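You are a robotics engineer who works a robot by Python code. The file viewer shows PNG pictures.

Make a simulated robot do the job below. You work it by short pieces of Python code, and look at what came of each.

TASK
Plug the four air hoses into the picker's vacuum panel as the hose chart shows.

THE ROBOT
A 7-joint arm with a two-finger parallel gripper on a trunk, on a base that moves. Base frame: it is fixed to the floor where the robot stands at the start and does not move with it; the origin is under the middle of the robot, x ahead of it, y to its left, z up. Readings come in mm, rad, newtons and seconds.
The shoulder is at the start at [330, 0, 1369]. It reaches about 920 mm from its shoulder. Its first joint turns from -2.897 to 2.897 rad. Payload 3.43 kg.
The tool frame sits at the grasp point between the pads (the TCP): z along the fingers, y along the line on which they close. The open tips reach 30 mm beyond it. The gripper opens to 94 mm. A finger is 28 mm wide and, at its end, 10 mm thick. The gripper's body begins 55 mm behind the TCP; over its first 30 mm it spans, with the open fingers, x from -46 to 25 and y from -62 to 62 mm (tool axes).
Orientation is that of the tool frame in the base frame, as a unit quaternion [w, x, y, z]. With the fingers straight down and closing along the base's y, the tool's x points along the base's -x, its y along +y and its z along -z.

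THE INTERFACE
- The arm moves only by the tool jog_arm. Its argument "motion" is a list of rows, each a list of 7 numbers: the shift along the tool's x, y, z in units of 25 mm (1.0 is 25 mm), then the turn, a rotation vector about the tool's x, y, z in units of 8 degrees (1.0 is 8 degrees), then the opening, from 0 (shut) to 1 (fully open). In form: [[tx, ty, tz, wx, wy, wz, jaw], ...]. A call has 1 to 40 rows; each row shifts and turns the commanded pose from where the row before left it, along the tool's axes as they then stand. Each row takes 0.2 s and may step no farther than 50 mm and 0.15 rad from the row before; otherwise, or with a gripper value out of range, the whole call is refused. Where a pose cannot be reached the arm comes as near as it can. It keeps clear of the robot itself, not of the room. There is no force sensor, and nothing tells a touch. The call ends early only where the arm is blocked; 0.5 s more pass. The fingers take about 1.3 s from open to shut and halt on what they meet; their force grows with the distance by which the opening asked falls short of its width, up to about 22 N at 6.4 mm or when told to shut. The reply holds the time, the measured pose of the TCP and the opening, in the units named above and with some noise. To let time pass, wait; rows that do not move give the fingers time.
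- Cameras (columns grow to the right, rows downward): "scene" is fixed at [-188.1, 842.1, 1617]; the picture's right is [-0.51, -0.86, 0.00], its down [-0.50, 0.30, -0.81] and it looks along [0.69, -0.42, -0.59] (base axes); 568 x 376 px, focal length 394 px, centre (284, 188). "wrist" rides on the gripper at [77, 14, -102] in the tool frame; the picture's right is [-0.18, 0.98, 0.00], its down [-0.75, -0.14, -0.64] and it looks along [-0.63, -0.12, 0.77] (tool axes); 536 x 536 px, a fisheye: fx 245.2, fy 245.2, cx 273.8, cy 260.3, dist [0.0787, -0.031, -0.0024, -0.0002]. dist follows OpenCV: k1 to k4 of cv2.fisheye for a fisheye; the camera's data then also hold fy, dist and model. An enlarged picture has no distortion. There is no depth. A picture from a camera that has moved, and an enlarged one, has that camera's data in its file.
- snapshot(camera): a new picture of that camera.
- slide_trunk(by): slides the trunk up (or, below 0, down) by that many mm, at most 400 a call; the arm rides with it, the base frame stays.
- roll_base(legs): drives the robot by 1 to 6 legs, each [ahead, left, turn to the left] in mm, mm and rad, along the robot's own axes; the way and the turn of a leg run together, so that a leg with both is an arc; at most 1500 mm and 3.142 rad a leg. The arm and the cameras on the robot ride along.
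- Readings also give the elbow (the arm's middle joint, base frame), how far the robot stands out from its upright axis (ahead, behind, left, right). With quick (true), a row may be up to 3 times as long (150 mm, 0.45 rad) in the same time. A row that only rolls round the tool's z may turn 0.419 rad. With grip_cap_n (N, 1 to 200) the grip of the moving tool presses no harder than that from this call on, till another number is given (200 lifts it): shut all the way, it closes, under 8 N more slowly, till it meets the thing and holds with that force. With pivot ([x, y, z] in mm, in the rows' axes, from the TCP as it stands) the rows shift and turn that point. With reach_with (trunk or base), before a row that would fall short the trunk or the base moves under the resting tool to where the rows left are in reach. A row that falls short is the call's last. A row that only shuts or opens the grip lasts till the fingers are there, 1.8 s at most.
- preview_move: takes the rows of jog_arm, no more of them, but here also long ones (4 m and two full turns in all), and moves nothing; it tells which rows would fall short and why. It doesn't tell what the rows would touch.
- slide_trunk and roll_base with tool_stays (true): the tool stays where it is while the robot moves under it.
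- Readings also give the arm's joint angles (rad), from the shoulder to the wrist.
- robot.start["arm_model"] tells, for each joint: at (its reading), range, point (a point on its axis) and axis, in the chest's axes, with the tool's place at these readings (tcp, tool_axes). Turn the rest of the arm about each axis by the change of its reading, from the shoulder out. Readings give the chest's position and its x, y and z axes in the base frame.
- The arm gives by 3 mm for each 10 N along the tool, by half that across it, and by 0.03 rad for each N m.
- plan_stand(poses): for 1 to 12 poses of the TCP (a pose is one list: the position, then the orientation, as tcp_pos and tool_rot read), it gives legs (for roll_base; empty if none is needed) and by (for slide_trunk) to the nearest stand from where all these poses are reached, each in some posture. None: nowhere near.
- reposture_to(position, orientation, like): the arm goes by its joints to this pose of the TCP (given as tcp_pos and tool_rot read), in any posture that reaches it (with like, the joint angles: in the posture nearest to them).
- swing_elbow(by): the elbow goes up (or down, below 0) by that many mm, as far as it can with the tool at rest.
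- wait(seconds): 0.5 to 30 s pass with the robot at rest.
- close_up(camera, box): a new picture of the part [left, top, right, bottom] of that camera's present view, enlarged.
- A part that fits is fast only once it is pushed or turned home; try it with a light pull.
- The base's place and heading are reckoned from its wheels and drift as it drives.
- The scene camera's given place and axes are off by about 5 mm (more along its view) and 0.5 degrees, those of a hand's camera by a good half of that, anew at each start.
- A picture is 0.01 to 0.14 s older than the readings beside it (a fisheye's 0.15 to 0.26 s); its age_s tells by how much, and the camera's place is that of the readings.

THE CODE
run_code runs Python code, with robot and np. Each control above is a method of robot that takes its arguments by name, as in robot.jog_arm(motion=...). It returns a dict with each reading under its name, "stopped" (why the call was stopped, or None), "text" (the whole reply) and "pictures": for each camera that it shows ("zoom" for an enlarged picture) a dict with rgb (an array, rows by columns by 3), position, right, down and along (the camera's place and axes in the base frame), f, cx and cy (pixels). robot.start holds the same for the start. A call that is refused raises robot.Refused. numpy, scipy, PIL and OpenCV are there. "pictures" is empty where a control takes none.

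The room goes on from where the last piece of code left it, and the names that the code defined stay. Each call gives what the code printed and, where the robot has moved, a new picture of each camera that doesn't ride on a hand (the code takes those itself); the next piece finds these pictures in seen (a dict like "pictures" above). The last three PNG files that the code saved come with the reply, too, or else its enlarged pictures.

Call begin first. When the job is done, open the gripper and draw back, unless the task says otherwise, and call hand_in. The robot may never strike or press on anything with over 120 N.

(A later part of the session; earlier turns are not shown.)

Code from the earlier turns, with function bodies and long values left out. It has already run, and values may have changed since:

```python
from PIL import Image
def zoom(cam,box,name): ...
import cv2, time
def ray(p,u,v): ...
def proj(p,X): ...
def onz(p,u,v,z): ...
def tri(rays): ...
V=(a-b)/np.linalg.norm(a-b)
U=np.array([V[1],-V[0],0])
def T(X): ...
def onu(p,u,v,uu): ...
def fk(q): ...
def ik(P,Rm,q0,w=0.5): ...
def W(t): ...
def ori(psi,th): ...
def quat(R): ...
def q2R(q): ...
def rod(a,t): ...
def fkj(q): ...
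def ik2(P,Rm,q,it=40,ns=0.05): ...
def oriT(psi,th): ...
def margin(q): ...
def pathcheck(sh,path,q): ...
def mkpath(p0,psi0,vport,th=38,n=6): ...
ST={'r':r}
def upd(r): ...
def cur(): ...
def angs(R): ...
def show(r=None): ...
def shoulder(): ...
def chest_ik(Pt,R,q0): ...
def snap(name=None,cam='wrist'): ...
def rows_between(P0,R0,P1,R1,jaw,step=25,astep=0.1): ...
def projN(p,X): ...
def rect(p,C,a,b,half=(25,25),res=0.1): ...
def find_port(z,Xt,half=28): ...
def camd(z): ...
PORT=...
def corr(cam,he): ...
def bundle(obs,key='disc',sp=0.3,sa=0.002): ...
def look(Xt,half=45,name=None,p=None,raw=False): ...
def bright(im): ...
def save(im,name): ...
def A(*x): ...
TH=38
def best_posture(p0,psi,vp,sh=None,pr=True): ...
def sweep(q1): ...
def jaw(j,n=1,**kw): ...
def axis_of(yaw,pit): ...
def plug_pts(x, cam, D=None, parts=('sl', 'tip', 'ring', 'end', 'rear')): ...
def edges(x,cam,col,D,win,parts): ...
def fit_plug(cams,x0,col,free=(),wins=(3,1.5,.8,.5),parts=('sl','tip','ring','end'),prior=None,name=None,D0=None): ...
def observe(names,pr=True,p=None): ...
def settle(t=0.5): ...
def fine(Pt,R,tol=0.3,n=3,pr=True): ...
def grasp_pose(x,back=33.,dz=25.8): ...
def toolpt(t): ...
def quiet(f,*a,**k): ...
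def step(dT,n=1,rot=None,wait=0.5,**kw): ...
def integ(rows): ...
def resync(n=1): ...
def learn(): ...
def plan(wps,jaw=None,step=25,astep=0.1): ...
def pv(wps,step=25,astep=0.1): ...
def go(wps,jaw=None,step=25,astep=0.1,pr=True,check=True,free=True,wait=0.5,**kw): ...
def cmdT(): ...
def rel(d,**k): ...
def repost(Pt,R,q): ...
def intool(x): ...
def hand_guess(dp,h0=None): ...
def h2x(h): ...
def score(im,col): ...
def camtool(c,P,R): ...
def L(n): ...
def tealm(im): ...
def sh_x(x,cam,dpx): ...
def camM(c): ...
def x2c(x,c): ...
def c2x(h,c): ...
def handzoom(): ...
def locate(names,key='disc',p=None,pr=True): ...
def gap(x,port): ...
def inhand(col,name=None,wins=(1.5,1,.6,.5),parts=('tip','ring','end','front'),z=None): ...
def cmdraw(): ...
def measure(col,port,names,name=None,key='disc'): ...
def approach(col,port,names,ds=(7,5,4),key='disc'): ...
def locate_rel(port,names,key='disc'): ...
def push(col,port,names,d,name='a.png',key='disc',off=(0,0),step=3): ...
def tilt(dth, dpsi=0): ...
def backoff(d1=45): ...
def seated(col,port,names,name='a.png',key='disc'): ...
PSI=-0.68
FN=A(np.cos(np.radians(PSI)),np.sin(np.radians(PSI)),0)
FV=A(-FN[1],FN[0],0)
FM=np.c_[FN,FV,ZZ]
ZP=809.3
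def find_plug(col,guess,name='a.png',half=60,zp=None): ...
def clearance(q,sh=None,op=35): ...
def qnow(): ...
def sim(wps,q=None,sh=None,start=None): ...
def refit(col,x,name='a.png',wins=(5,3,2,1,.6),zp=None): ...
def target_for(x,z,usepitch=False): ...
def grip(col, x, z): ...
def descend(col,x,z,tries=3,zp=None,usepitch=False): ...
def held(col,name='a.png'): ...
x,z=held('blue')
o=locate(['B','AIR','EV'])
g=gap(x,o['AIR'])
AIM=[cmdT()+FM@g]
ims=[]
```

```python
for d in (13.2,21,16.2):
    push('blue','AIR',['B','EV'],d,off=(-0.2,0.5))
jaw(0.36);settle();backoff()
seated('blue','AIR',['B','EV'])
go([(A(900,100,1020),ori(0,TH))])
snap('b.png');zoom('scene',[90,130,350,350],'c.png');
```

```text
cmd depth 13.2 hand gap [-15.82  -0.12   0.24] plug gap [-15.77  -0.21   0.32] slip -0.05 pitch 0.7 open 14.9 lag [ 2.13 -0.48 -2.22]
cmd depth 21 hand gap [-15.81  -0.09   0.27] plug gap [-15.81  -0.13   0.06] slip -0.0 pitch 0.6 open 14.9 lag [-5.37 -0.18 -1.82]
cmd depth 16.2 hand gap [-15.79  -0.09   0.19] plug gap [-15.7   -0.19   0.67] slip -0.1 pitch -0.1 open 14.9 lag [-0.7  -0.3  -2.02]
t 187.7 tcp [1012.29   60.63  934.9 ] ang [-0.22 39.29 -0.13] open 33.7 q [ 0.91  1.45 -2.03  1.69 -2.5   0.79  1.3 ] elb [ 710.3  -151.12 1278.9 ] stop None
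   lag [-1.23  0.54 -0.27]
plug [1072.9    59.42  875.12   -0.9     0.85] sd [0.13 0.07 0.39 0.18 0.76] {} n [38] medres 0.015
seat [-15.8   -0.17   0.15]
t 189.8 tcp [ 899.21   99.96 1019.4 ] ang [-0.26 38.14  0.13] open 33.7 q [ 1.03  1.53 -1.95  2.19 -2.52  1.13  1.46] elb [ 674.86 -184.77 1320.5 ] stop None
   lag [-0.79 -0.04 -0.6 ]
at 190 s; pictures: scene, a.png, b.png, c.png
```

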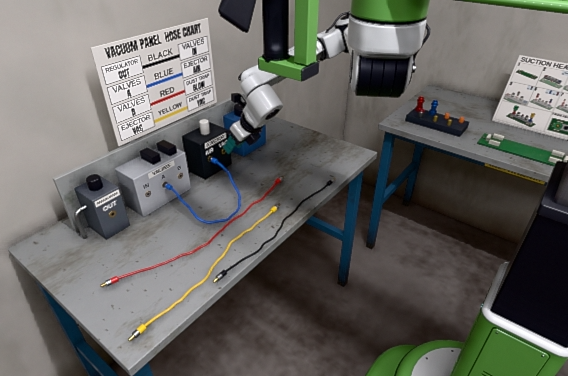

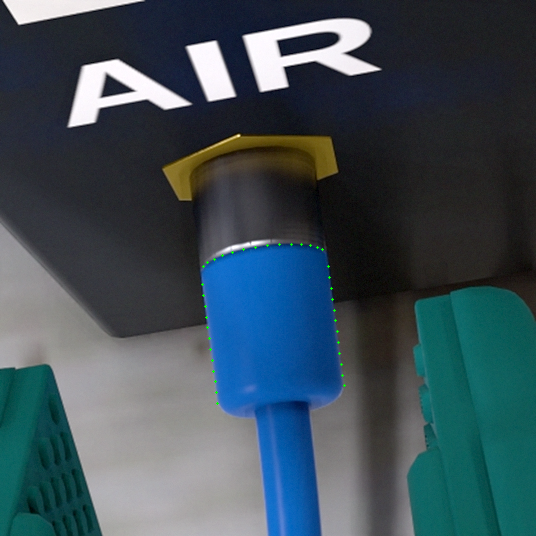

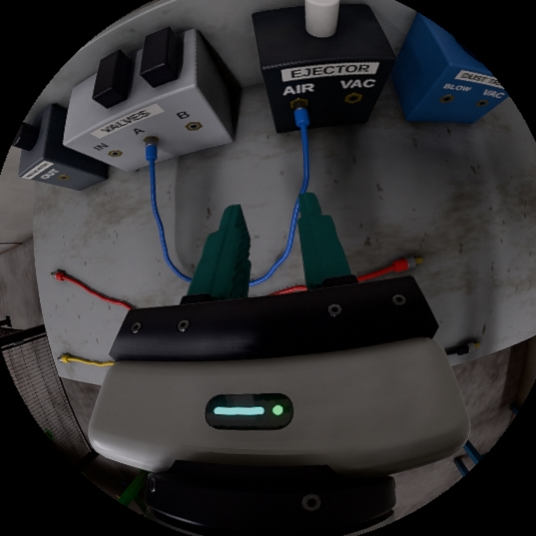

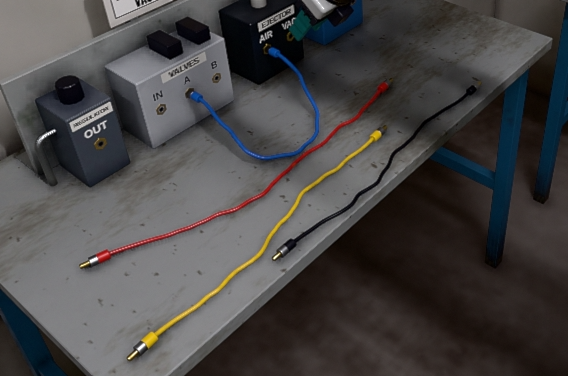

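```python
def scene_top(name='c.png',zt_=806,box=None):
    z=robot.close_up(camera='scene',box=box or [60,110,380,375])['pictures']['zoom']
    im,X=rect(z,W(A(900,110,zt_)),-V,-U,(600,260),1.0);im=im.copy()
    for v in range(-400,700,100):
        cv2.line(im,(710-v,0),(710-v,8),(255,255,0),1);cv2.putText(im,str(v),(700-v,20),0,.4,(255,255,0))
    for u in range(700,1150,100):
        cv2.line(im,(0,1160-u),(8,1160-u),(255,255,0),1);cv2.putText(im,str(u),(10,1164-u),0,.4,(255,255,0))
    Image.fromarray(im).save(name);return im
a1=scene_top();settle(5);a2=scene_top();Image.fromarray(np.vstack([a1,a2])).save('c.png')
go([(A(800,-20,980),ori(0,TH))])
x,z=find_plug('red',A(865,-60,ZP));xr_=x.copy()
b=best_posture(grasp_pose(x)[0],x[3],-145)
```

```text
t 197.3 tcp [798.08 -17.36 979.4 ] ang [-0.27 38.24  0.15] open 33.7 q [ 1.5   1.55 -2.15  2.33 -2.71  0.88  1.31] elb [ 515.23 -253.15 1318.7 ] stop None
   lag [-1.92  2.64 -0.6 ]
Traceback (most recent call last):
  File "code57", line 12, in <module>
    x,z=find_plug('red',A(865,-60,ZP));xr_=x.copy()
        ~~~~~~~~~^^^^^^^^^^^^^^^^^^^^^
  File "code44", line 13, in find_plug
    core=dt>5.8;lab,n=ndi.label(core);assert n,'no sleeve'
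                                             ^
AssertionError: no sleeve
at 197 s; pictures: scene, c.png
```

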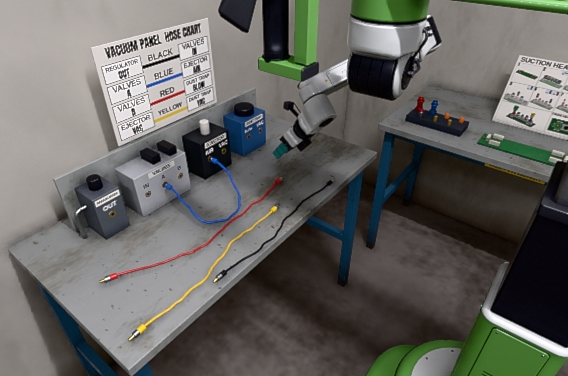

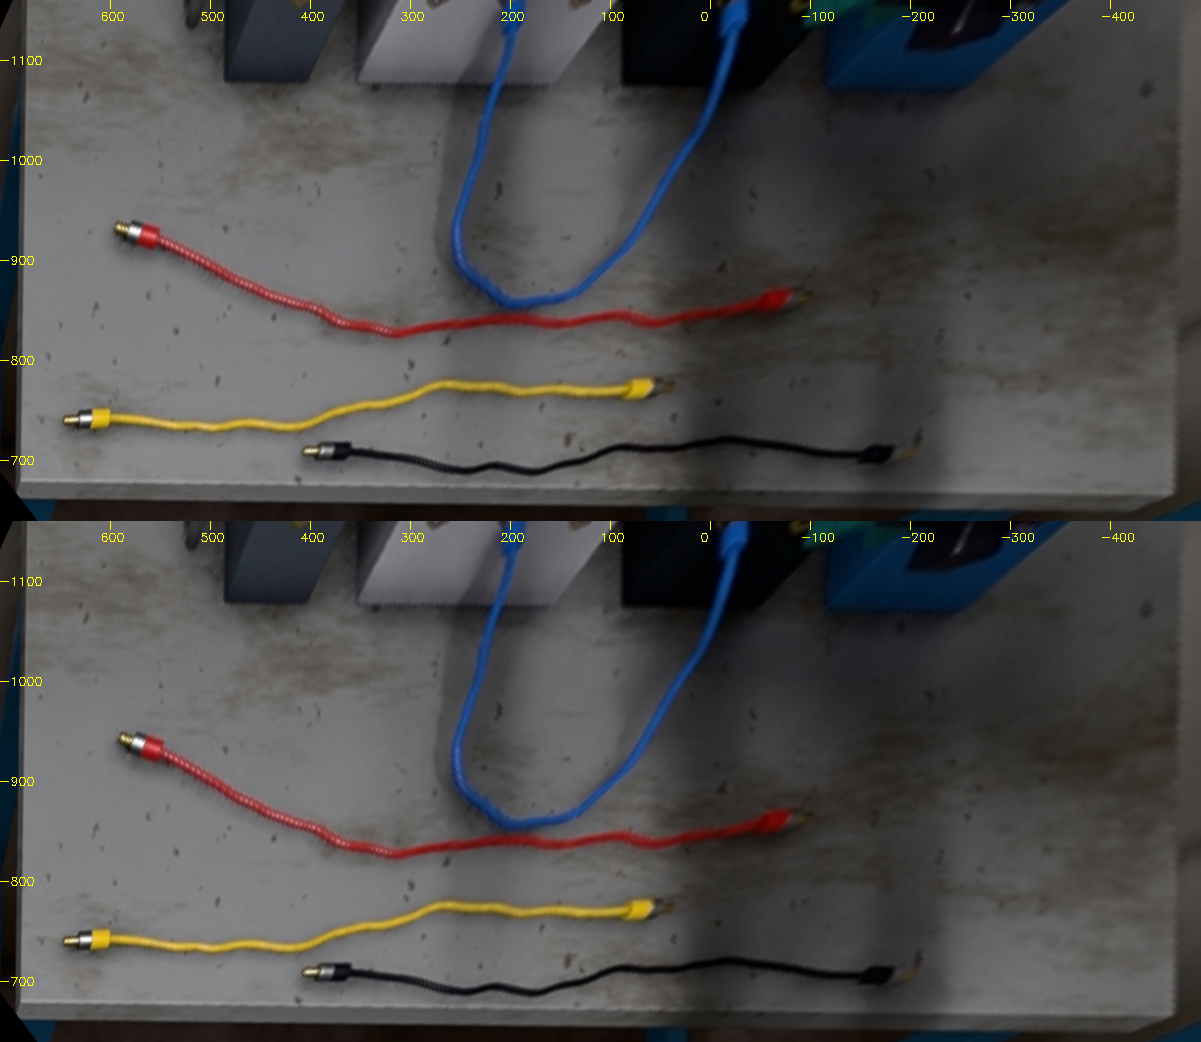

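```python
go([(A(765,-60,950),ori(0,TH))])
snap('b.png')
x,z=find_plug('red',A(862,-60,ZP));xr_=x.copy()
b=best_posture(grasp_pose(x)[0],x[3],-145)
G,RG=grasp_pose(x,30.5,23.5)
wps=[(G+A(0,0,70),RG),(G,RG),(G+A(10,-10,60),RG),(A(940,-110,900),ori(-35,TH)),(A(995,-145,902),ori(PSI,TH)),(A(1045,-145,902),ori(PSI,TH))]
sim(wps);print(pv(wps))
```

```text
t 198.8 tcp [765.02 -59.6  950.2 ] ang [-0.27 38.24  0.15] open 33.7 q [ 1.73  1.48 -2.19  2.29 -2.69  0.75  1.06] elb [ 431.16 -251.39 1286.4 ] stop None
   lag [0.02 0.4  0.2 ]
guess [858.94 -72.3  809.3  -78.91   0.  ]
plug [856.73 -73.74 808.89 -85.64  -0.34] sd [0.14 0.03 0.38 0.14 0.37] {} n [69] medres 0.019
  0.16 Rn step 0.46 el 1152 [ 1.24  1.14 -1.77  1.2  -1.98  0.58  0.09] [ 0.94  1.35 -2.07  1.74 -2.32  1.66  2.5 ]
  0.14 Rf step 0.30 el 973 [ 1.26  1.2  -2.06  1.53  0.63 -0.55 -2.29] [ 1.05  0.16 -1.24  1.79 -0.54 -1.87 -1.62]
  0.06 Lf step 0.31 el 1153 [-0.22  1.08  1.61  1.3  -0.46 -1.17  1.83] [-0.38  1.72  2.48  1.85 -0.22  0.03  1.94]
    [854.41 -43.33 902.39] e 0.4 [ 1.2   0.88 -1.7   1.83 -2.86  1.97  2.  ] {'upper': 240, 'fore': 179, 'wrist': 181, 'flange': 142, 'body': 116, 'cam': 217}
    [854.41 -43.33 832.39] e 2.0 [ 1.16  0.86 -1.8   1.65 -2.86  1.8   2.09] {'upper': 230, 'fore': 149, 'wrist': 132, 'flange': 72, 'body': 46, 'cam': 147}
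    [864.41 -53.33 892.39] e 0.0 [ 1.17  0.94 -1.73  1.76 -2.79  1.9   2.05] {'upper': 242, 'fore': 156, 'wrist': 158, 'flange': 102, 'body': 76, 'cam': 177}
    [ 940. -110.  900.] e 0.0 [ 1.3   1.21 -1.91  1.72 -2.67  1.11  1.4 ] {'upper': 263, 'fore': 167, 'wrist': 169, 'flange': 133, 'body': 107, 'cam': 135}
    [ 995. -145.  902.] e 0.0 [ 1.15  1.49 -2.23  1.34 -1.97  0.28  0.62] {'upper': 349, 'fore': 153, 'wrist': 155, 'flange': 101, 'body': 90, 'cam': 76}
    [1045. -145.  902.] e 0.0 [ 1.03  1.47 -2.29  1.14 -1.55  0.22  0.27] {'upper': 407, 'fore': 117, 'wrist': 119, 'flange': 54, 'body': 40, 'cam': 36}
every row is in reach
at 199 s; pictures: scene, b.png, a.png
```

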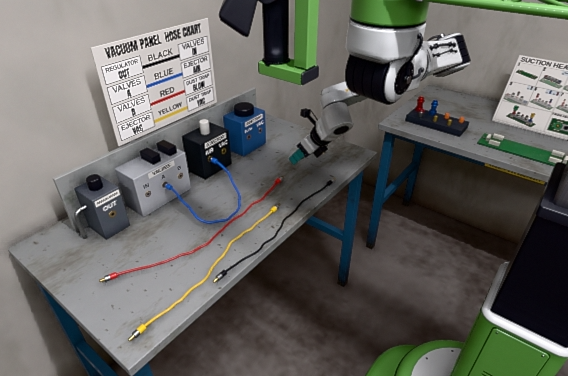

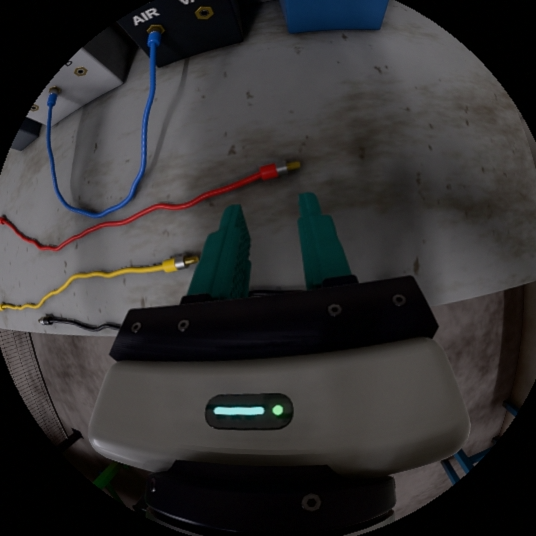

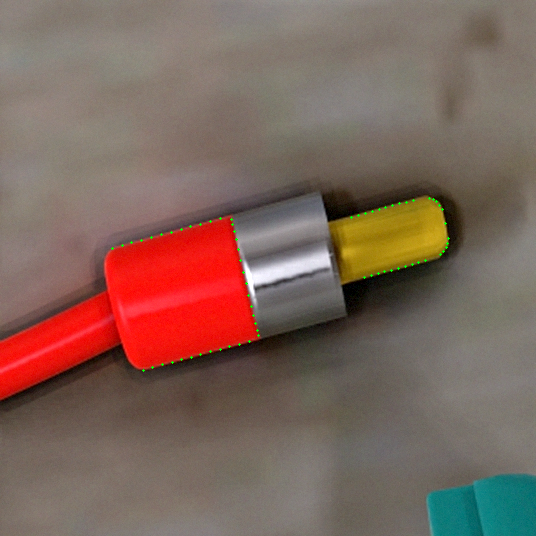

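```python
go([(G+A(0,0,70),RG)],jaw=0.4,pr=False)
go([(G+A(0,0,32),RG)],step=12)
x,z=refit('red',xr_)
x,z=descend('red',x,z)
snap('b.png');
```

```text
t 204.5 tcp [855.79 -42.72 862.6 ] ang [-85.44  38.03  -0.25] open 37.7 q [ 0.99  1.19 -2.02  1.66 -2.49  1.68  2.4 ] elb [ 669.24 -151.71 1185.3 ] stop None
   lag [ 1.38  0.61 -1.79]
plug [857.43 -70.57 808.31 -85.67  -0.17] sd [0.03 0.06 0.28 0.05 0.28] {} n [69] medres 0.018
   plug minus grip place: along -3.2 left -1.0 up -30.2, yaw -0.1
plug [857.39 -71.66 808.87 -85.49  -0.17] sd [0.03 0.07 0.26 0.05 0.26] {} n [69] medres 0.014
   plug minus grip place: along 0.4 left 0.2 up -12.0, yaw -0.0
plug [857.36 -71.82 808.9  -85.57  -0.08] sd [0.03 0.07 0.24 0.05 0.25] {} n [69] medres 0.017
   plug minus grip place: along 0.4 left -0.1 up -1.0, yaw -0.0
plug [858.11 -71.72 809.33 -85.48  -0.04] sd [0.03 0.07 0.23 0.05 0.24] {} n [69] medres 0.015
   plug minus grip place: along 0.2 left -0.3 up 0.4, yaw 0.0
t 208.0 tcp [854.97 -39.92 833.8 ] ang [-85.61  38.04  -0.04] open 37.7 q [ 0.97  1.14 -2.04  1.59 -2.52  1.64  2.41] elb [ 670.88 -138.47 1168.2 ] stop None
{'upper': 298, 'fore': 133, 'wrist': 133, 'flange': 72, 'body': 46, 'cam': 147}
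at 208 s; pictures: scene, a.png, b.png
```

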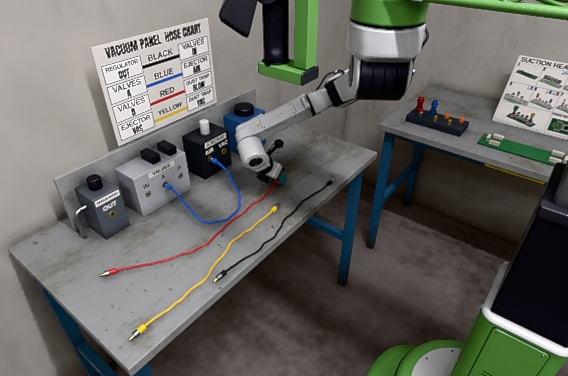

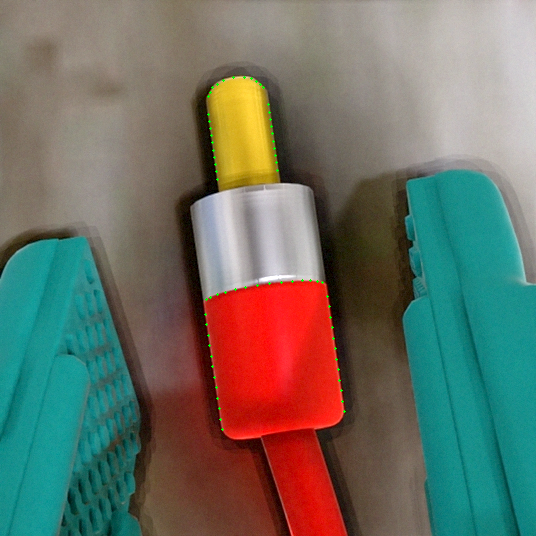

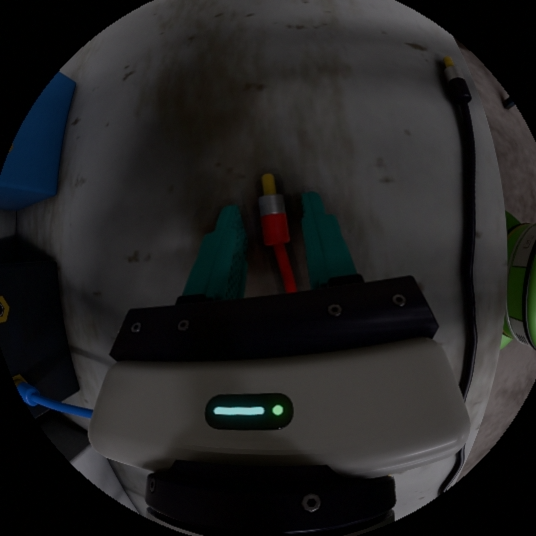

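```python
grip('red',x,z)
rel(A(0,0,12),step=6,pr=False);held('red')
rel(A(0,-30,30),step=8,pr=False);held('red')
wps=[(A(870,-170,890),ori(-60,TH)),(A(935,-165,898),ori(-25,TH)),(A(997,-145,900),ori(PSI,TH)),(A(1047,-145,900),ori(PSI,TH))]
print(pv(wps))
for w in wps[:3]:
    go([w],step=12,astep=0.07);x,z=held('red')
o=locate(['EV','BLOW','TV']);g=gap(x,o['BLOW']);print(g,x[3:])
snap('b.png');
```

```text
t 210.2 tcp [854.32 -40.19 832.7 ] ang [-85.49  38.    -0.1 ] open 14.7 q [ 0.97  1.14 -2.04  1.59 -2.52  1.64  2.41] elb [ 670.88 -138.47 1168.2 ] stop None
plug [858.43 -71.65 809.46 -86.12  -0.52] sd [0.04 0.03 0.1  0.21 0.15] {} n [48] medres 0.031
   vs stored [-0.36  0.02 -0.16 -0.64 -0.48]
   held: open 14.7 moved in hand [0.02 0.01 0.02 0.02 0.  ]
   held: open 14.7 moved in hand [ 0.04 -0.01 -0.09  0.16 -0.21]
every row is in reach
t 216.2 tcp [ 870.33 -169.5   889.9 ] ang [-59.92  38.11  -0.2 ] open 14.7 q [ 1.24  1.42 -2.15  1.74 -2.56  1.21  1.99] elb [ 607.82 -221.49 1265.6 ] stop None
   lag [ 0.33  0.5  -0.1 ]
   held: open 14.7 moved in hand [-0.   -0.02 -0.1   0.16 -0.22]
t 219.0 tcp [ 934.54 -165.14  896.8 ] ang [-25.33  37.96   0.  ] open 14.7 q [ 1.21  1.51 -2.21  1.62 -2.56  0.69  1.54] elb [ 615.66 -219.67 1298.  ] stop None
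   lag [-0.46 -0.14 -1.2 ]
   held: open 14.7 moved in hand [-0.   -0.02 -0.13 -0.   -0.33]
t 221.2 tcp [ 998.09 -144.15  899.8 ] ang [-0.93 37.83  0.21] open 14.7 q [ 1.01  1.59 -2.42  1.33 -2.14  0.17  1.01] elb [ 674.47 -190.86 1325.1 ] stop None
   lag [ 1.09  0.85 -0.2 ]
   held: open 14.7 moved in hand [-0.07 -0.01 -0.28  0.03 -0.67]
  shift [ 0.43  0.29 -0.4 ] res [('EV', 0.03, 367), ('BLOW', 0.07, 361), ('TV', 0.05, 364)]
[25.64  1.5   1.42] [-1.38 -1.34]
at 221 s; pictures: scene, a.png, b.png
```

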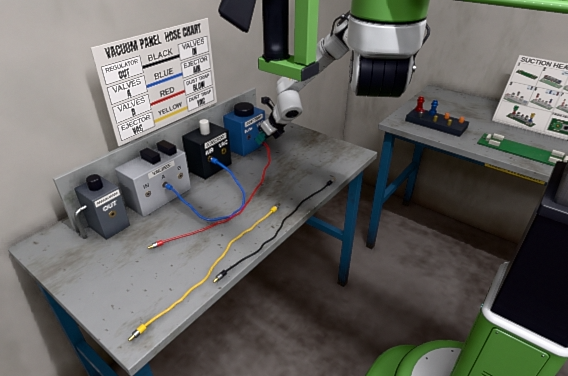

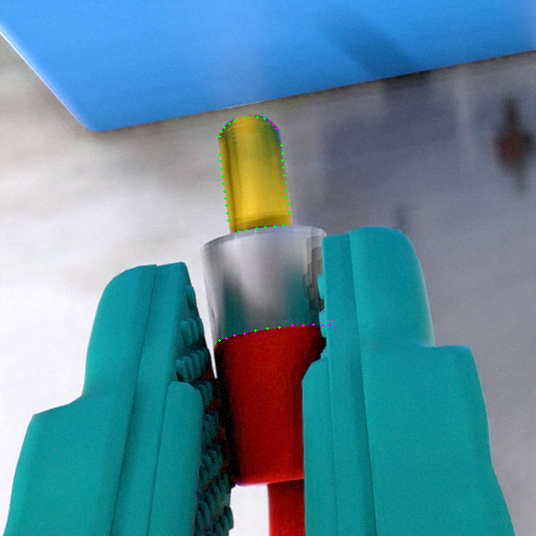

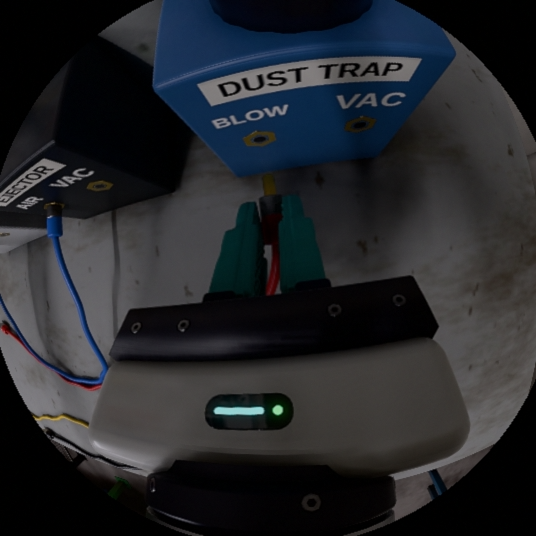

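```python
AIM=[cmdT()+FM@g]
tilt(1.0,0.7)
approach('red','BLOW',['EV','BLOW','TV'],(10,8,6,5));AIM.pop(0)
ims=[]
for d in (3,8):
    push('red','BLOW',['EV','TV'],d,off=(0,0.2));ims.append(np.array(Image.open('a.png')))
Image.fromarray(np.hstack(ims)).save('a.png')
```

```text
gap [10.33 -0.42  0.06] plug yaw,pitch [-1.01  0.69] moved in hand [-0.04  0.02  0.12 -0.09  0.31] read lag [ 0.05 -0.21 -1.11]
  gap [ 7.9   0.4  -0.29] plug yaw,pitch [-1.2   0.68] moved in hand [-0.05  0.01  0.15 -0.25  0.37] read lag [ 0.21 -0.9  -1.85]
  gap [ 6.38 -0.55  0.17] plug yaw,pitch [-1.    0.93] moved in hand [-0.05  0.02  0.19 -0.08  0.45] read lag [-0.52 -0.33 -2.15]
  gap [ 4.57 -0.45 -0.08] plug yaw,pitch [-0.97  0.83] moved in hand [-0.05  0.03  0.17 -0.09  0.4 ] read lag [ 0.95  0.31 -0.99]
aim [1022.49 -144.39  900.78] [0.25 0.34 0.13]
cmd depth 3 hand gap [-1.71 -0.1  -0.08] plug gap [-1.68 -0.43 -0.67] slip -0.03 pitch 1.3 open 14.7 lag [-1.78 -0.12 -0.77]
cmd depth 8 hand gap [-5.05  0.22  0.69] plug gap [-5.02  0.09  0.26] slip -0.03 pitch 0.6 open 14.7 lag [-2.71  0.14 -0.97]
at 230 s; pictures: scene, a.png
```

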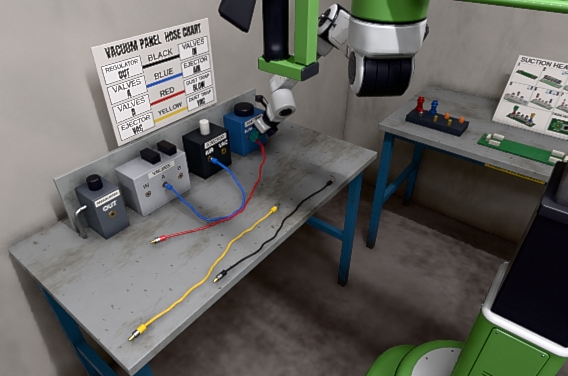

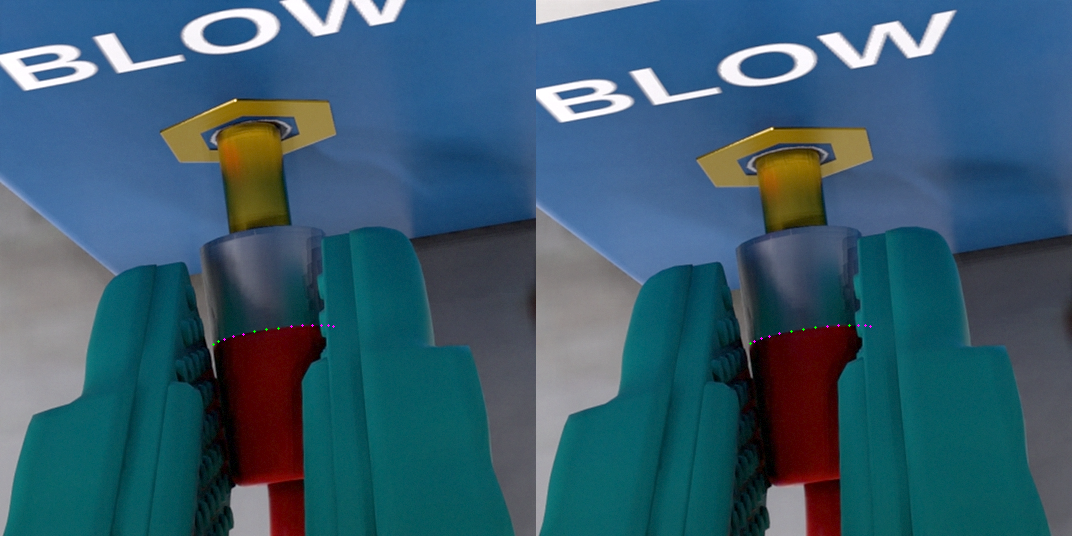

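```python
ims=[]
for d in (13,17,20,22):
    push('red','BLOW',['EV','TV'],d,off=(0,0.5));ims.append(np.array(Image.open('a.png'))[100:400,100:420])
Image.fromarray(np.hstack(ims)).save('a.png');show()
```

```text
cmd depth 13 hand gap [-10.04  -0.08  -0.09] plug gap [-9.89 -0.16  0.93] slip -0.15 pitch -1.1 open 14.7 lag [-2.97 -0.62 -0.77]
cmd depth 17 hand gap [-10.87   0.15  -0.23] plug gap [-10.72  -0.26   0.64] slip -0.15 pitch -0.8 open 14.7 lag [-6.42 -0.79 -0.37]
cmd depth 20 hand gap [-13.79   0.2   -0.37] plug gap [-13.67   0.03   0.26] slip -0.12 pitch -0.2 open 14.7 lag [-6.35  0.17 -0.07]
cmd depth 22 hand gap [-15.97   0.33  -0.38] plug gap [-15.55  -0.11   1.99] slip -0.4 pitch -2.9 open 14.7 lag [-5.29  0.05 -0.97]
t 234.3 tcp [1039.24 -144.68  900.3 ] ang [-0.23 39.4  -0.11] open 14.7 q [ 0.81  1.59 -2.59  1.15 -2.23  0.03  1.31] elb [ 727.27 -139.93 1339.8 ] stop None
at 234 s; pictures: scene, a.png
```

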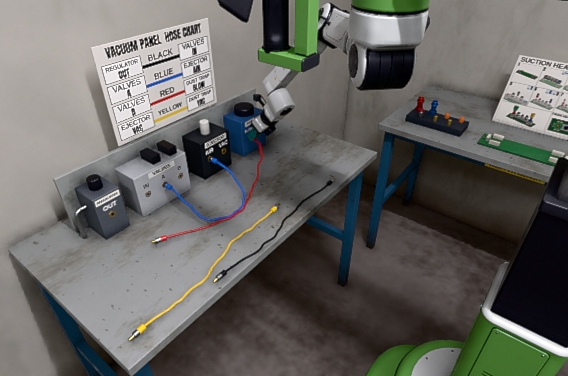

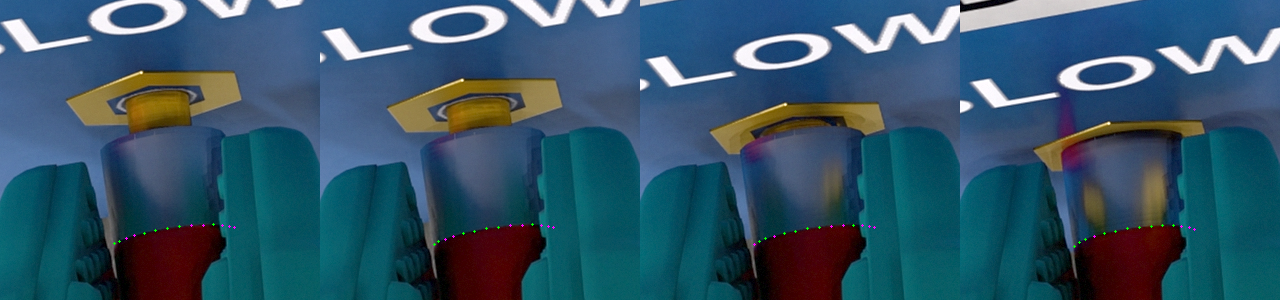

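```python
for d in (24,13.8,22.5,16.5):
    push('red','BLOW',['EV','TV'],d,off=(0,0.3))
jaw(0.36);settle();backoff()
seated('red','BLOW',['EV','TV'])
go([(A(930,-100,1000),ori(0,TH))])
scene_top();
```

```text
cmd depth 24 hand gap [-15.98   0.34  -0.34] plug gap [-15.56  -0.04   1.91] slip -0.4 pitch -2.7 open 14.7 lag [-7.29  0.07 -0.77]
cmd depth 13.8 hand gap [-15.8    0.16  -1.72] plug gap [-15.3   -0.28   2.26] slip -0.47 pitch -4.1 open 14.7 lag [ 1.46 -0.98  0.23]
cmd depth 22.5 hand gap [-15.78   0.2   -1.49] plug gap [-15.24  -0.19   2.23] slip -0.5 pitch -4.5 open 14.7 lag [-6.9  -1.12  0.53]
cmd depth 16.5 hand gap [-15.88   0.15  -1.55] plug gap [-15.39  -0.25   1.93] slip -0.46 pitch -3.6 open 14.7 lag [-1.   -1.15  0.23]
t 242.6 tcp [1007.04 -143.86  937.2 ] ang [-0.19 40.13 -0.08] open 33.7 q [ 0.96  1.67 -2.44  1.41 -2.42  0.17  1.38] elb [ 688.75 -180.2  1366.4 ] stop None
   lag [-3.68  0.77  1.15]
plug [1071.75 -145.83  877.62   -1.14    0.17] sd [0.15 0.07 0.5  0.18 0.77] {} n [38] medres 0.016
seat [-15.99  -0.18   1.05]
t 244.4 tcp [ 926.19  -99.33 1000.1 ] ang [-0.01 39.38 -0.03] open 33.7 q [ 1.28  1.71 -2.16  1.86 -2.39  0.48  1.17] elb [ 593.33 -231.31 1385.1 ] stop None
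   lag [-3.81  0.67  0.1 ]
at 244 s; pictures: scene, a.png, c.png
```

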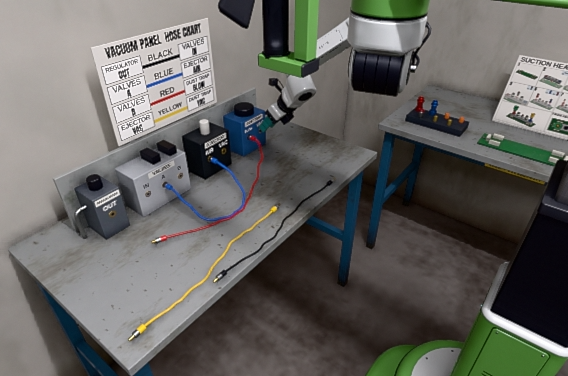

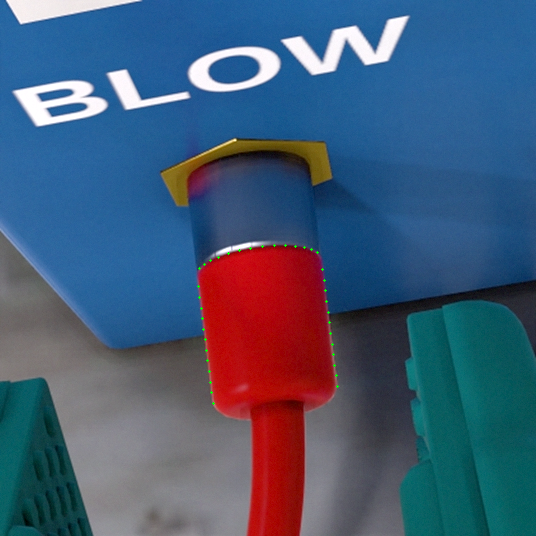

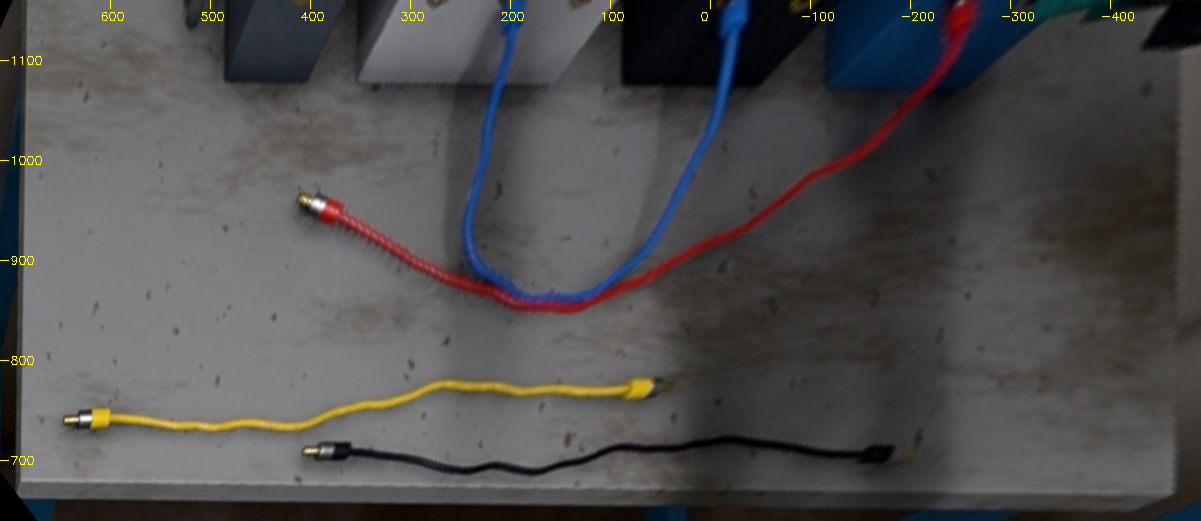

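```python
resync(2)
go([(A(900,330,1010),ori(0,TH))])
snap('b.png')
x,z=find_plug('red',A(952,385,ZP));xr_=x.copy()
G,RG=grasp_pose(x,30.5,23.5)
b=best_posture(G,x[3],195)
wps=[(G+A(0,0,90),RG),(G,RG),(G+A(-40,-20,80),RG),(A(900,280,990),ori(40,TH)),(A(930,195,990),ori(0,TH)),(A(1000,195,902),ori(PSI,TH)),(A(1050,195,902),ori(PSI,TH))]
sim(wps);print(pv(wps))
```

```text
t 249.6 tcp [ 901.9   330.89 1010.1 ] ang [-0.11 37.86 -0.36] open 33.7 q [ 0.41  1.31 -1.75  1.97 -2.54  1.53  1.63] elb [ 799.57    7.35 1243.8 ] stop None
   lag [1.9  0.89 0.1 ]
Traceback (most recent call last):
  File "code64", line 5, in <module>
    x,z=find_plug('red',A(952,385,ZP));xr_=x.copy()
        ~~~~~~~~~^^^^^^^^^^^^^^^^^^^^^
  File "code44", line 13, in find_plug
    core=dt>5.8;lab,n=ndi.label(core);assert n,'no sleeve'
                                             ^
AssertionError: no sleeve
at 250 s; pictures: scene, b.png
```

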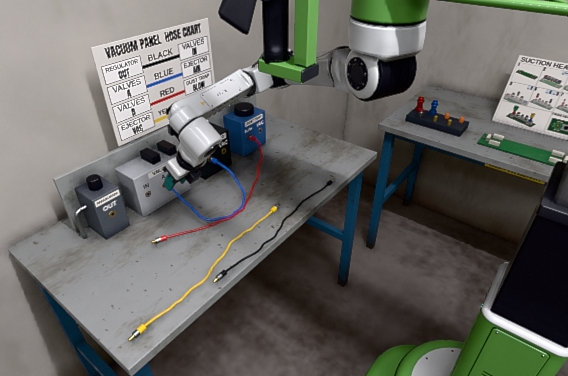

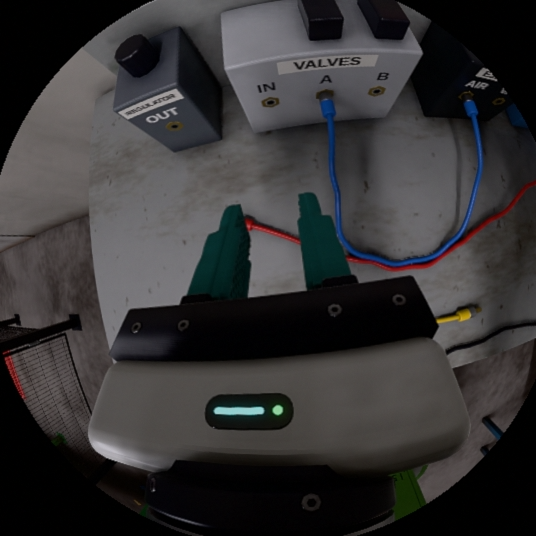

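```python
def out_est():
    o=locate(['IN','B']);t=np.mean([o[n]-A(*PORT[n]) for n in o],0)
    z=look(PORT['OUT'],26);d=find_port(z,A(*PORT['OUT'])+t,22);oo,dr=ray(z,*d['disc']);oo=T(oo)-t;dr=T(dr)
    s=((A(*PORT['A'])-oo)@FN)/(dr@FN);X=oo+s*dr;print('OUT on face plane',X,d['area']);return X
OUTS=[out_est()]
xr_=A(955,398,ZP,68,0);G,RG=grasp_pose(xr_,30.5,23.5)
b=best_posture(G,68,195)
wps=[(G+A(0,0,90),RG),(G,RG),(G+A(-40,-20,80),RG),(A(900,280,990),ori(40,TH)),(A(930,195,990),ori(0,TH)),(A(1000,195,902),ori(PSI,TH)),(A(1050,195,902),ori(PSI,TH))]
sim(wps);print(pv(wps))
```

```text
shift [-0.14  1.16  0.16] res [('IN', 0.1, 373), ('B', 0.1, 376)]
OUT on face plane [1077.88  450.45  877.47] 370.01
  0.48 Lf step 0.19 el 1115 [-0.98  1.26  1.93  1.5  -0.68 -0.74  2.16] [-1.21  1.01  1.64  1.56 -0.35 -1.52  1.52]
  0.26 Rf step 0.20 el 1056 [ 0.79  0.8  -1.81  1.68  0.16 -1.17 -1.96] [ 0.47  1.34 -2.26  1.76  0.62 -0.38 -2.39]
  0.22 Rn step 0.33 el 1115 [ 0.59  1.31 -1.98  1.52 -2.55  0.93  1.41] [ 0.56  1.1  -1.84  1.42 -1.82  0.62 -0.3 ]
    [943.57 369.72 922.8 ] e 43.5 [ 0.05  1.75 -2.57  1.48 -1.87 -0.12  0.68] {'upper': 288, 'fore': 127, 'wrist': 129, 'flange': 128, 'body': 95, 'cam': 125}
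    [943.57 369.72 832.8 ] e 17.2 [ 0.05  1.51 -2.57  1.26 -2.08 -0.11  0.77] {'upper': 285, 'fore': 82, 'wrist': 84, 'flange': 79, 'body': 53, 'cam': 90}
    [903.57 349.72 912.8 ] e 0.0 [ 0.31  1.61 -2.36  1.63 -2.09  0.14  0.6 ] {'upper': 289, 'fore': 98, 'wrist': 100, 'flange': 99, 'body': 73, 'cam': 109}
    [900. 280. 990.] e 0.0 [ 0.73  1.44 -1.94  2.01 -2.39  0.81  0.92] {'upper': 317, 'fore': 163, 'wrist': 165, 'flange': 168, 'body': 131, 'cam': 159}
    [930. 195. 990.] e 0.0 [ 0.82  1.29 -1.82  2.04 -2.59  1.32  1.39] {'upper': 361, 'fore': 242, 'wrist': 244, 'flange': 194, 'body': 170, 'cam': 180}
    [1000.  195.  902.] e 0.0 [ 0.71  1.18 -1.86  1.66 -2.65  1.08  1.31] {'upper': 321, 'fore': 138, 'wrist': 140, 'flange': 101, 'body': 89, 'cam': 72}
    [1050.  195.  902.] e 0.0 [ 0.63  1.19 -1.81  1.46 -2.57  0.98  1.21] {'upper': 320, 'fore': 98, 'wrist': 100, 'flange': 54, 'body': 39, 'cam': 33}
every row is in reach
at 250 s; pictures: scene, 906_zoom.png, 907_zoom.png, 909_zoom.png
```

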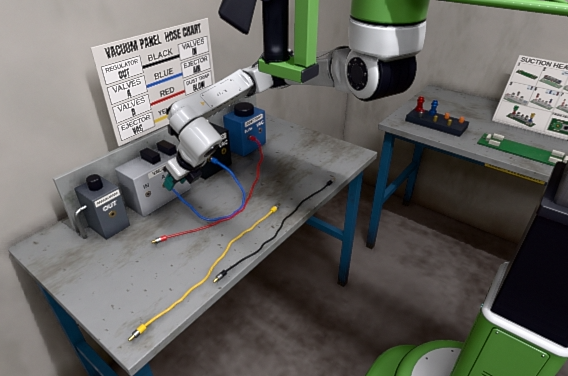

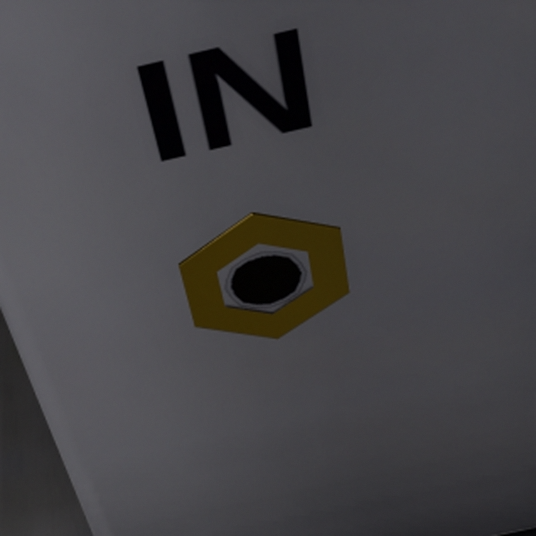

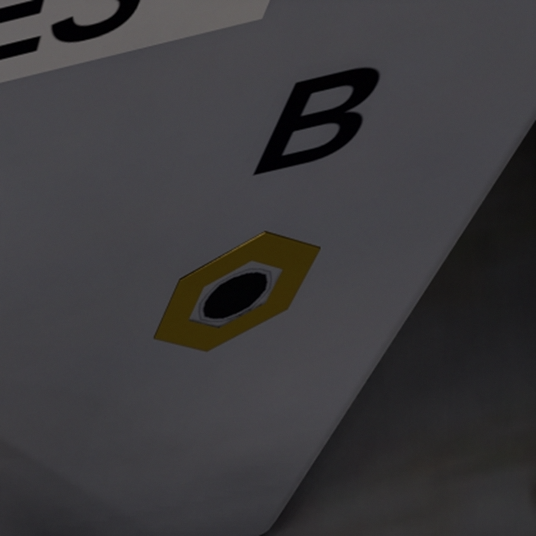

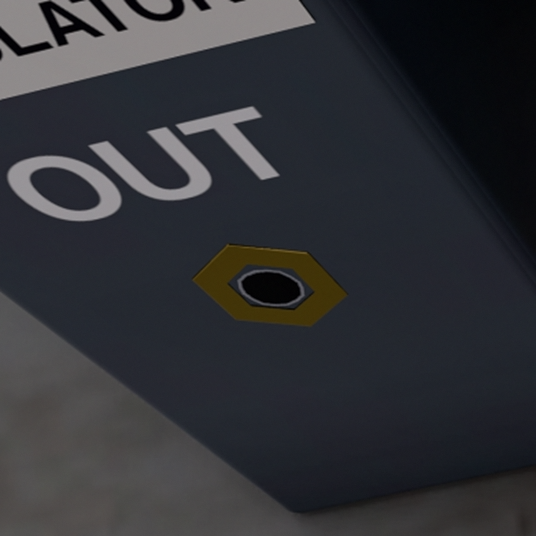

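```python
PORT['OUT']=list(A(1075.63,260.5,877.1)+(450.5-260.5)*FV)
Ph=G+A(-10,-15,130)
q,e,el=chest_ik(Ph,RG,b['Rn'][5]);print(q,e);sweep(q)
jaw(0.4);repost(Ph,RG,q)
go([(G+A(-10,-20,70),RG)]);snap('b.png')
x,z=find_plug('red',A(952,385,ZP),half=45);xr_=x.copy()
G,RG=grasp_pose(x,30.5,23.5)
wps=[(G+A(0,0,30),RG),(G,RG),(G+A(-40,-20,80),RG),(A(900,280,990),ori(40,TH)),(A(930,195,990),ori(0,TH)),(A(1000,195,902),ori(PSI,TH)),(A(1050,195,902),ori(PSI,TH))]
print(pv(wps))
```

```text
[ 0.66  1.09 -1.7   1.6  -1.91  0.82 -0.25] 2.1717970145903002e-13
   tip [918.99 332.72 984.82] cam [ 908.21  317.73 1153.58] elb [ 798.99    6.97 1241.9 ]
   tip [912.33 337.14 961.93] cam [ 924.32  334.38 1131.25] elb [ 790.71   -5.24 1228.85]
   tip [907.29 344.3  945.44] cam [ 934.    349.32 1113.02] elb [ 781.58  -16.74 1215.95]
   tip [906.   353.22 935.51] cam [ 939.2   360.82 1101.83] elb [ 771.68  -27.46 1203.23]
   tip [910.3  362.3  931.81] cam [ 942.3   366.87 1098.47] elb [ 761.06  -37.33 1190.69]
   tip [921.54 369.46 933.49] cam [ 945.24  365.74 1101.55] elb [ 749.79  -46.32 1178.37]
   tip [940.32 372.26 939.27] cam [ 949.04  356.52 1108.08] elb [ 737.95  -54.38 1166.27]
t 253.6 tcp [933.49 355.73 963.7 ] ang [67.62 37.79  0.15] open 37.8 q [ 0.65  1.1  -1.72  1.6  -1.91  0.81 -0.23] elb [ 741.7  -54.9 1173. ] stop None
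t 255.2 tcp [934.68 350.63 904.9 ] ang [67.75 37.82  0.02] open 37.8 q [ 0.65  1.02 -1.76  1.5  -1.91  0.73 -0.33] elb [ 726.25  -49.37 1139.2 ] stop None
   lag [1.11 0.9  2.1 ]
guess [952.1  407.15 809.3   66.02   0.  ]
plug [951.86 407.26 808.97  66.2    0.04] sd [0.02 0.12 0.37 0.05 0.24] {} n [69] medres 0.005
every row is in reach
at 255 s; pictures: scene, b.png, a.png
```

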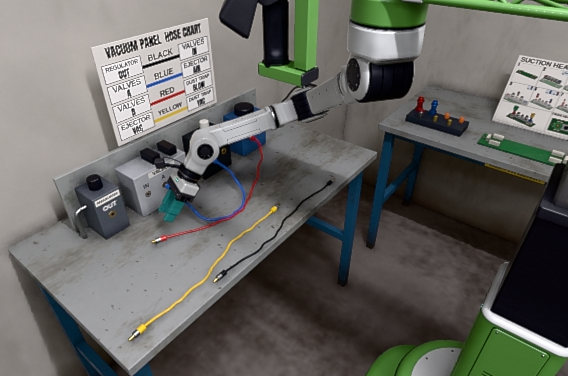

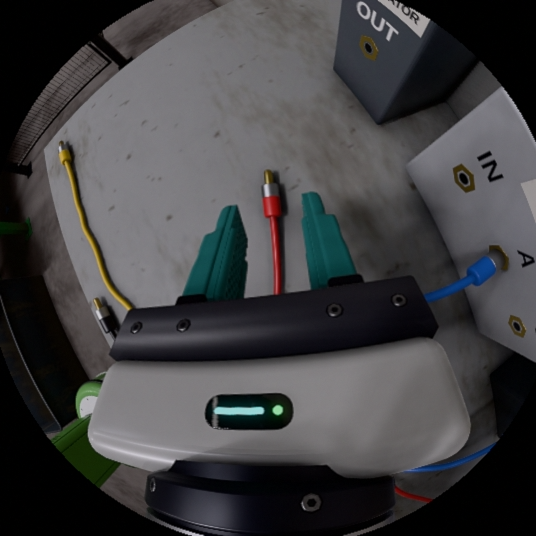

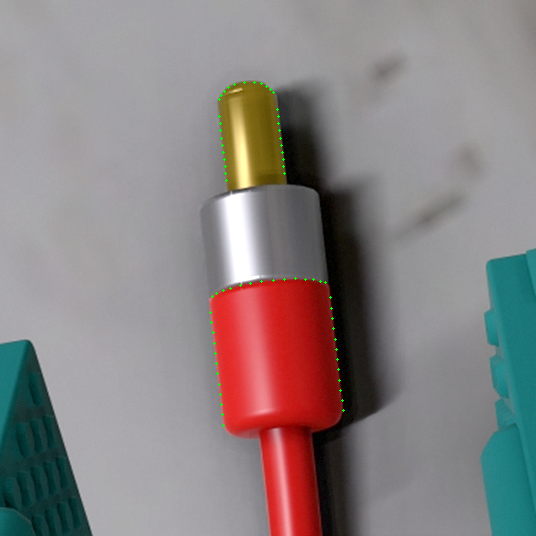

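```python
x,z=descend('red',x,z)
grip('red',x,z)
rel(A(-6,-6,10),step=6,pr=False);held('red')
rel(A(-50,-35,20),step=8,pr=False);held('red')
go([(A(850,290,900),ori(66,TH))],step=10);held('red')
zoom('scene',[130,130,310,260],'c.png');
```

```text
plug minus grip place: along 27.8 left 7.1 up -71.9, yaw -1.7
plug [951.6  407.33 809.12  66.23  -0.13] sd [0.02 0.07 0.25 0.05 0.25] {} n [69] medres 0.016
   plug minus grip place: along 0.7 left -0.3 up -10.3, yaw -0.1
plug [950.96 406.33 809.08  66.28  -0.22] sd [0.02 0.07 0.23 0.05 0.24] {} n [69] medres 0.015
   plug minus grip place: along 0.6 left 0.6 up 0.2, yaw -0.1
t 258.5 tcp [937.99 377.2  832.2 ] ang [66.29 37.95  0.03] open 37.8 q [ 0.54  0.91 -1.77  1.28 -1.92  0.61 -0.41] elb [ 725.36   -2.59 1103.4 ] stop None
{'upper': 234, 'fore': 86, 'wrist': 88, 'flange': 73, 'body': 48, 'cam': 93}
t 260.8 tcp [939.01 377.87 832.6 ] ang [66.24 38.05 -0.07] open 14.6 q [ 0.54  0.91 -1.77  1.28 -1.92  0.61 -0.41] elb [ 725.36   -2.59 1103.4 ] stop None
plug [951.43 406.01 808.97  66.33  -0.32] sd [0.03 0.03 0.09 0.21 0.15] {} n [48] medres 0.026
   vs stored [-0.1  -0.57 -0.06 -0.03 -0.16]
   held: open 14.6 moved in hand [ 0.    0.   -0.02  0.05 -0.04]
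   held: open 14.6 moved in hand [-0.01  0.03 -0.1   0.04 -0.2 ]
t 267.4 tcp [850.33 290.03 900.5 ] ang [66.24 38.05 -0.07] open 14.6 q [ 0.95  1.02 -1.95  1.82 -2.09  0.74 -0.18] elb [ 662.37 -116.11 1134.8 ] stop None
   lag [0.33 0.03 0.5 ]
   held: open 14.6 moved in hand [-0.05  0.06 -0.11  0.07 -0.23]
at 267 s; pictures: scene, a.png, c.png
```

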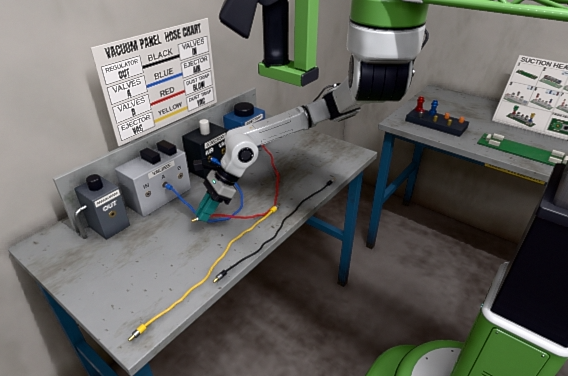

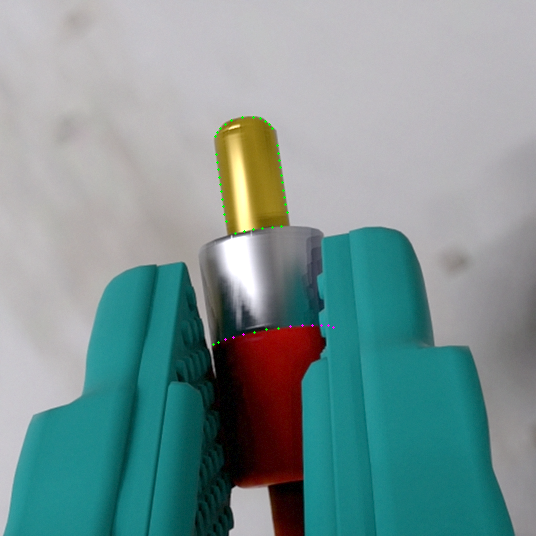

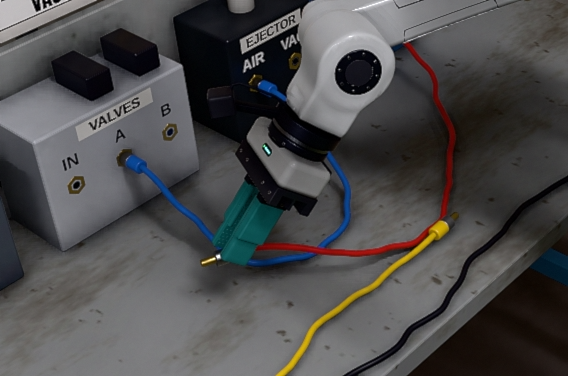

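```python
wps=[(A(900,285,980),ori(52,TH)),(A(975,215,980),ori(15,TH)),(A(995,195,940),ori(PSI,TH)),(A(1003,195,900),ori(PSI,TH)),(A(1050,195,900),ori(PSI,TH))]
print(pv(wps))
for w in wps[:4]:
    go([w],step=12,astep=0.07);x,z=held('red')
o=locate(['IN','B']);g=gap(x,o['B']);print(g,x[3:])
snap('b.png');
```

```text
every row is in reach
t 269.9 tcp [900.26 283.72 978.8 ] ang [52.14 38.03  0.15] open 14.6 q [ 0.91  1.05 -1.72  1.92 -2.2   0.96  0.15] elb [ 685.81 -116.23 1152.  ] stop None
   lag [ 0.26 -1.28 -1.2 ]
   held: open 14.6 moved in hand [-0.08  0.1  -0.14  0.15 -0.3 ]
t 272.8 tcp [974.53 215.77 979.4 ] ang [14.98 38.16 -0.1 ] open 14.6 q [ 0.9   0.94 -1.54  1.89 -2.58  1.24  0.68] elb [ 669.56  -97.88 1120.5 ] stop None
   lag [-0.47  0.77 -0.6 ]
   held: open 14.6 moved in hand [-0.02  0.15 -0.15  0.46 -0.36]
t 274.7 tcp [995.3  192.59 939.6 ] ang [-0.37 38.25  0.11] open 14.6 q [ 0.86  0.84 -1.52  1.79 -2.78  1.31  0.87] elb [ 667.86  -72.53 1095.5 ] stop None
   lag [ 0.3  -2.41 -0.4 ]
   held: open 14.6 moved in hand [ 0.02  0.14 -0.12  0.44 -0.34]
t 276.4 tcp [1002.56  194.85  899.5 ] ang [-0.64 37.92 -0.28] open 14.6 q [ 0.84  0.81 -1.54  1.69 -2.82  1.22  0.87] elb [ 661.92  -58.31 1079.6 ] stop None
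   lag [-0.44 -0.15 -0.5 ]
   held: open 14.6 moved in hand [ 0.02  0.14 -0.13  0.41 -0.33]
  shift [-0.27  0.74 -0.97] res [('IN', 0.02, 370), ('B', 0.02, 373)]
[23.    0.63  1.73] [-0.13 -0.63]
at 276 s; pictures: scene, a.png, b.png
```

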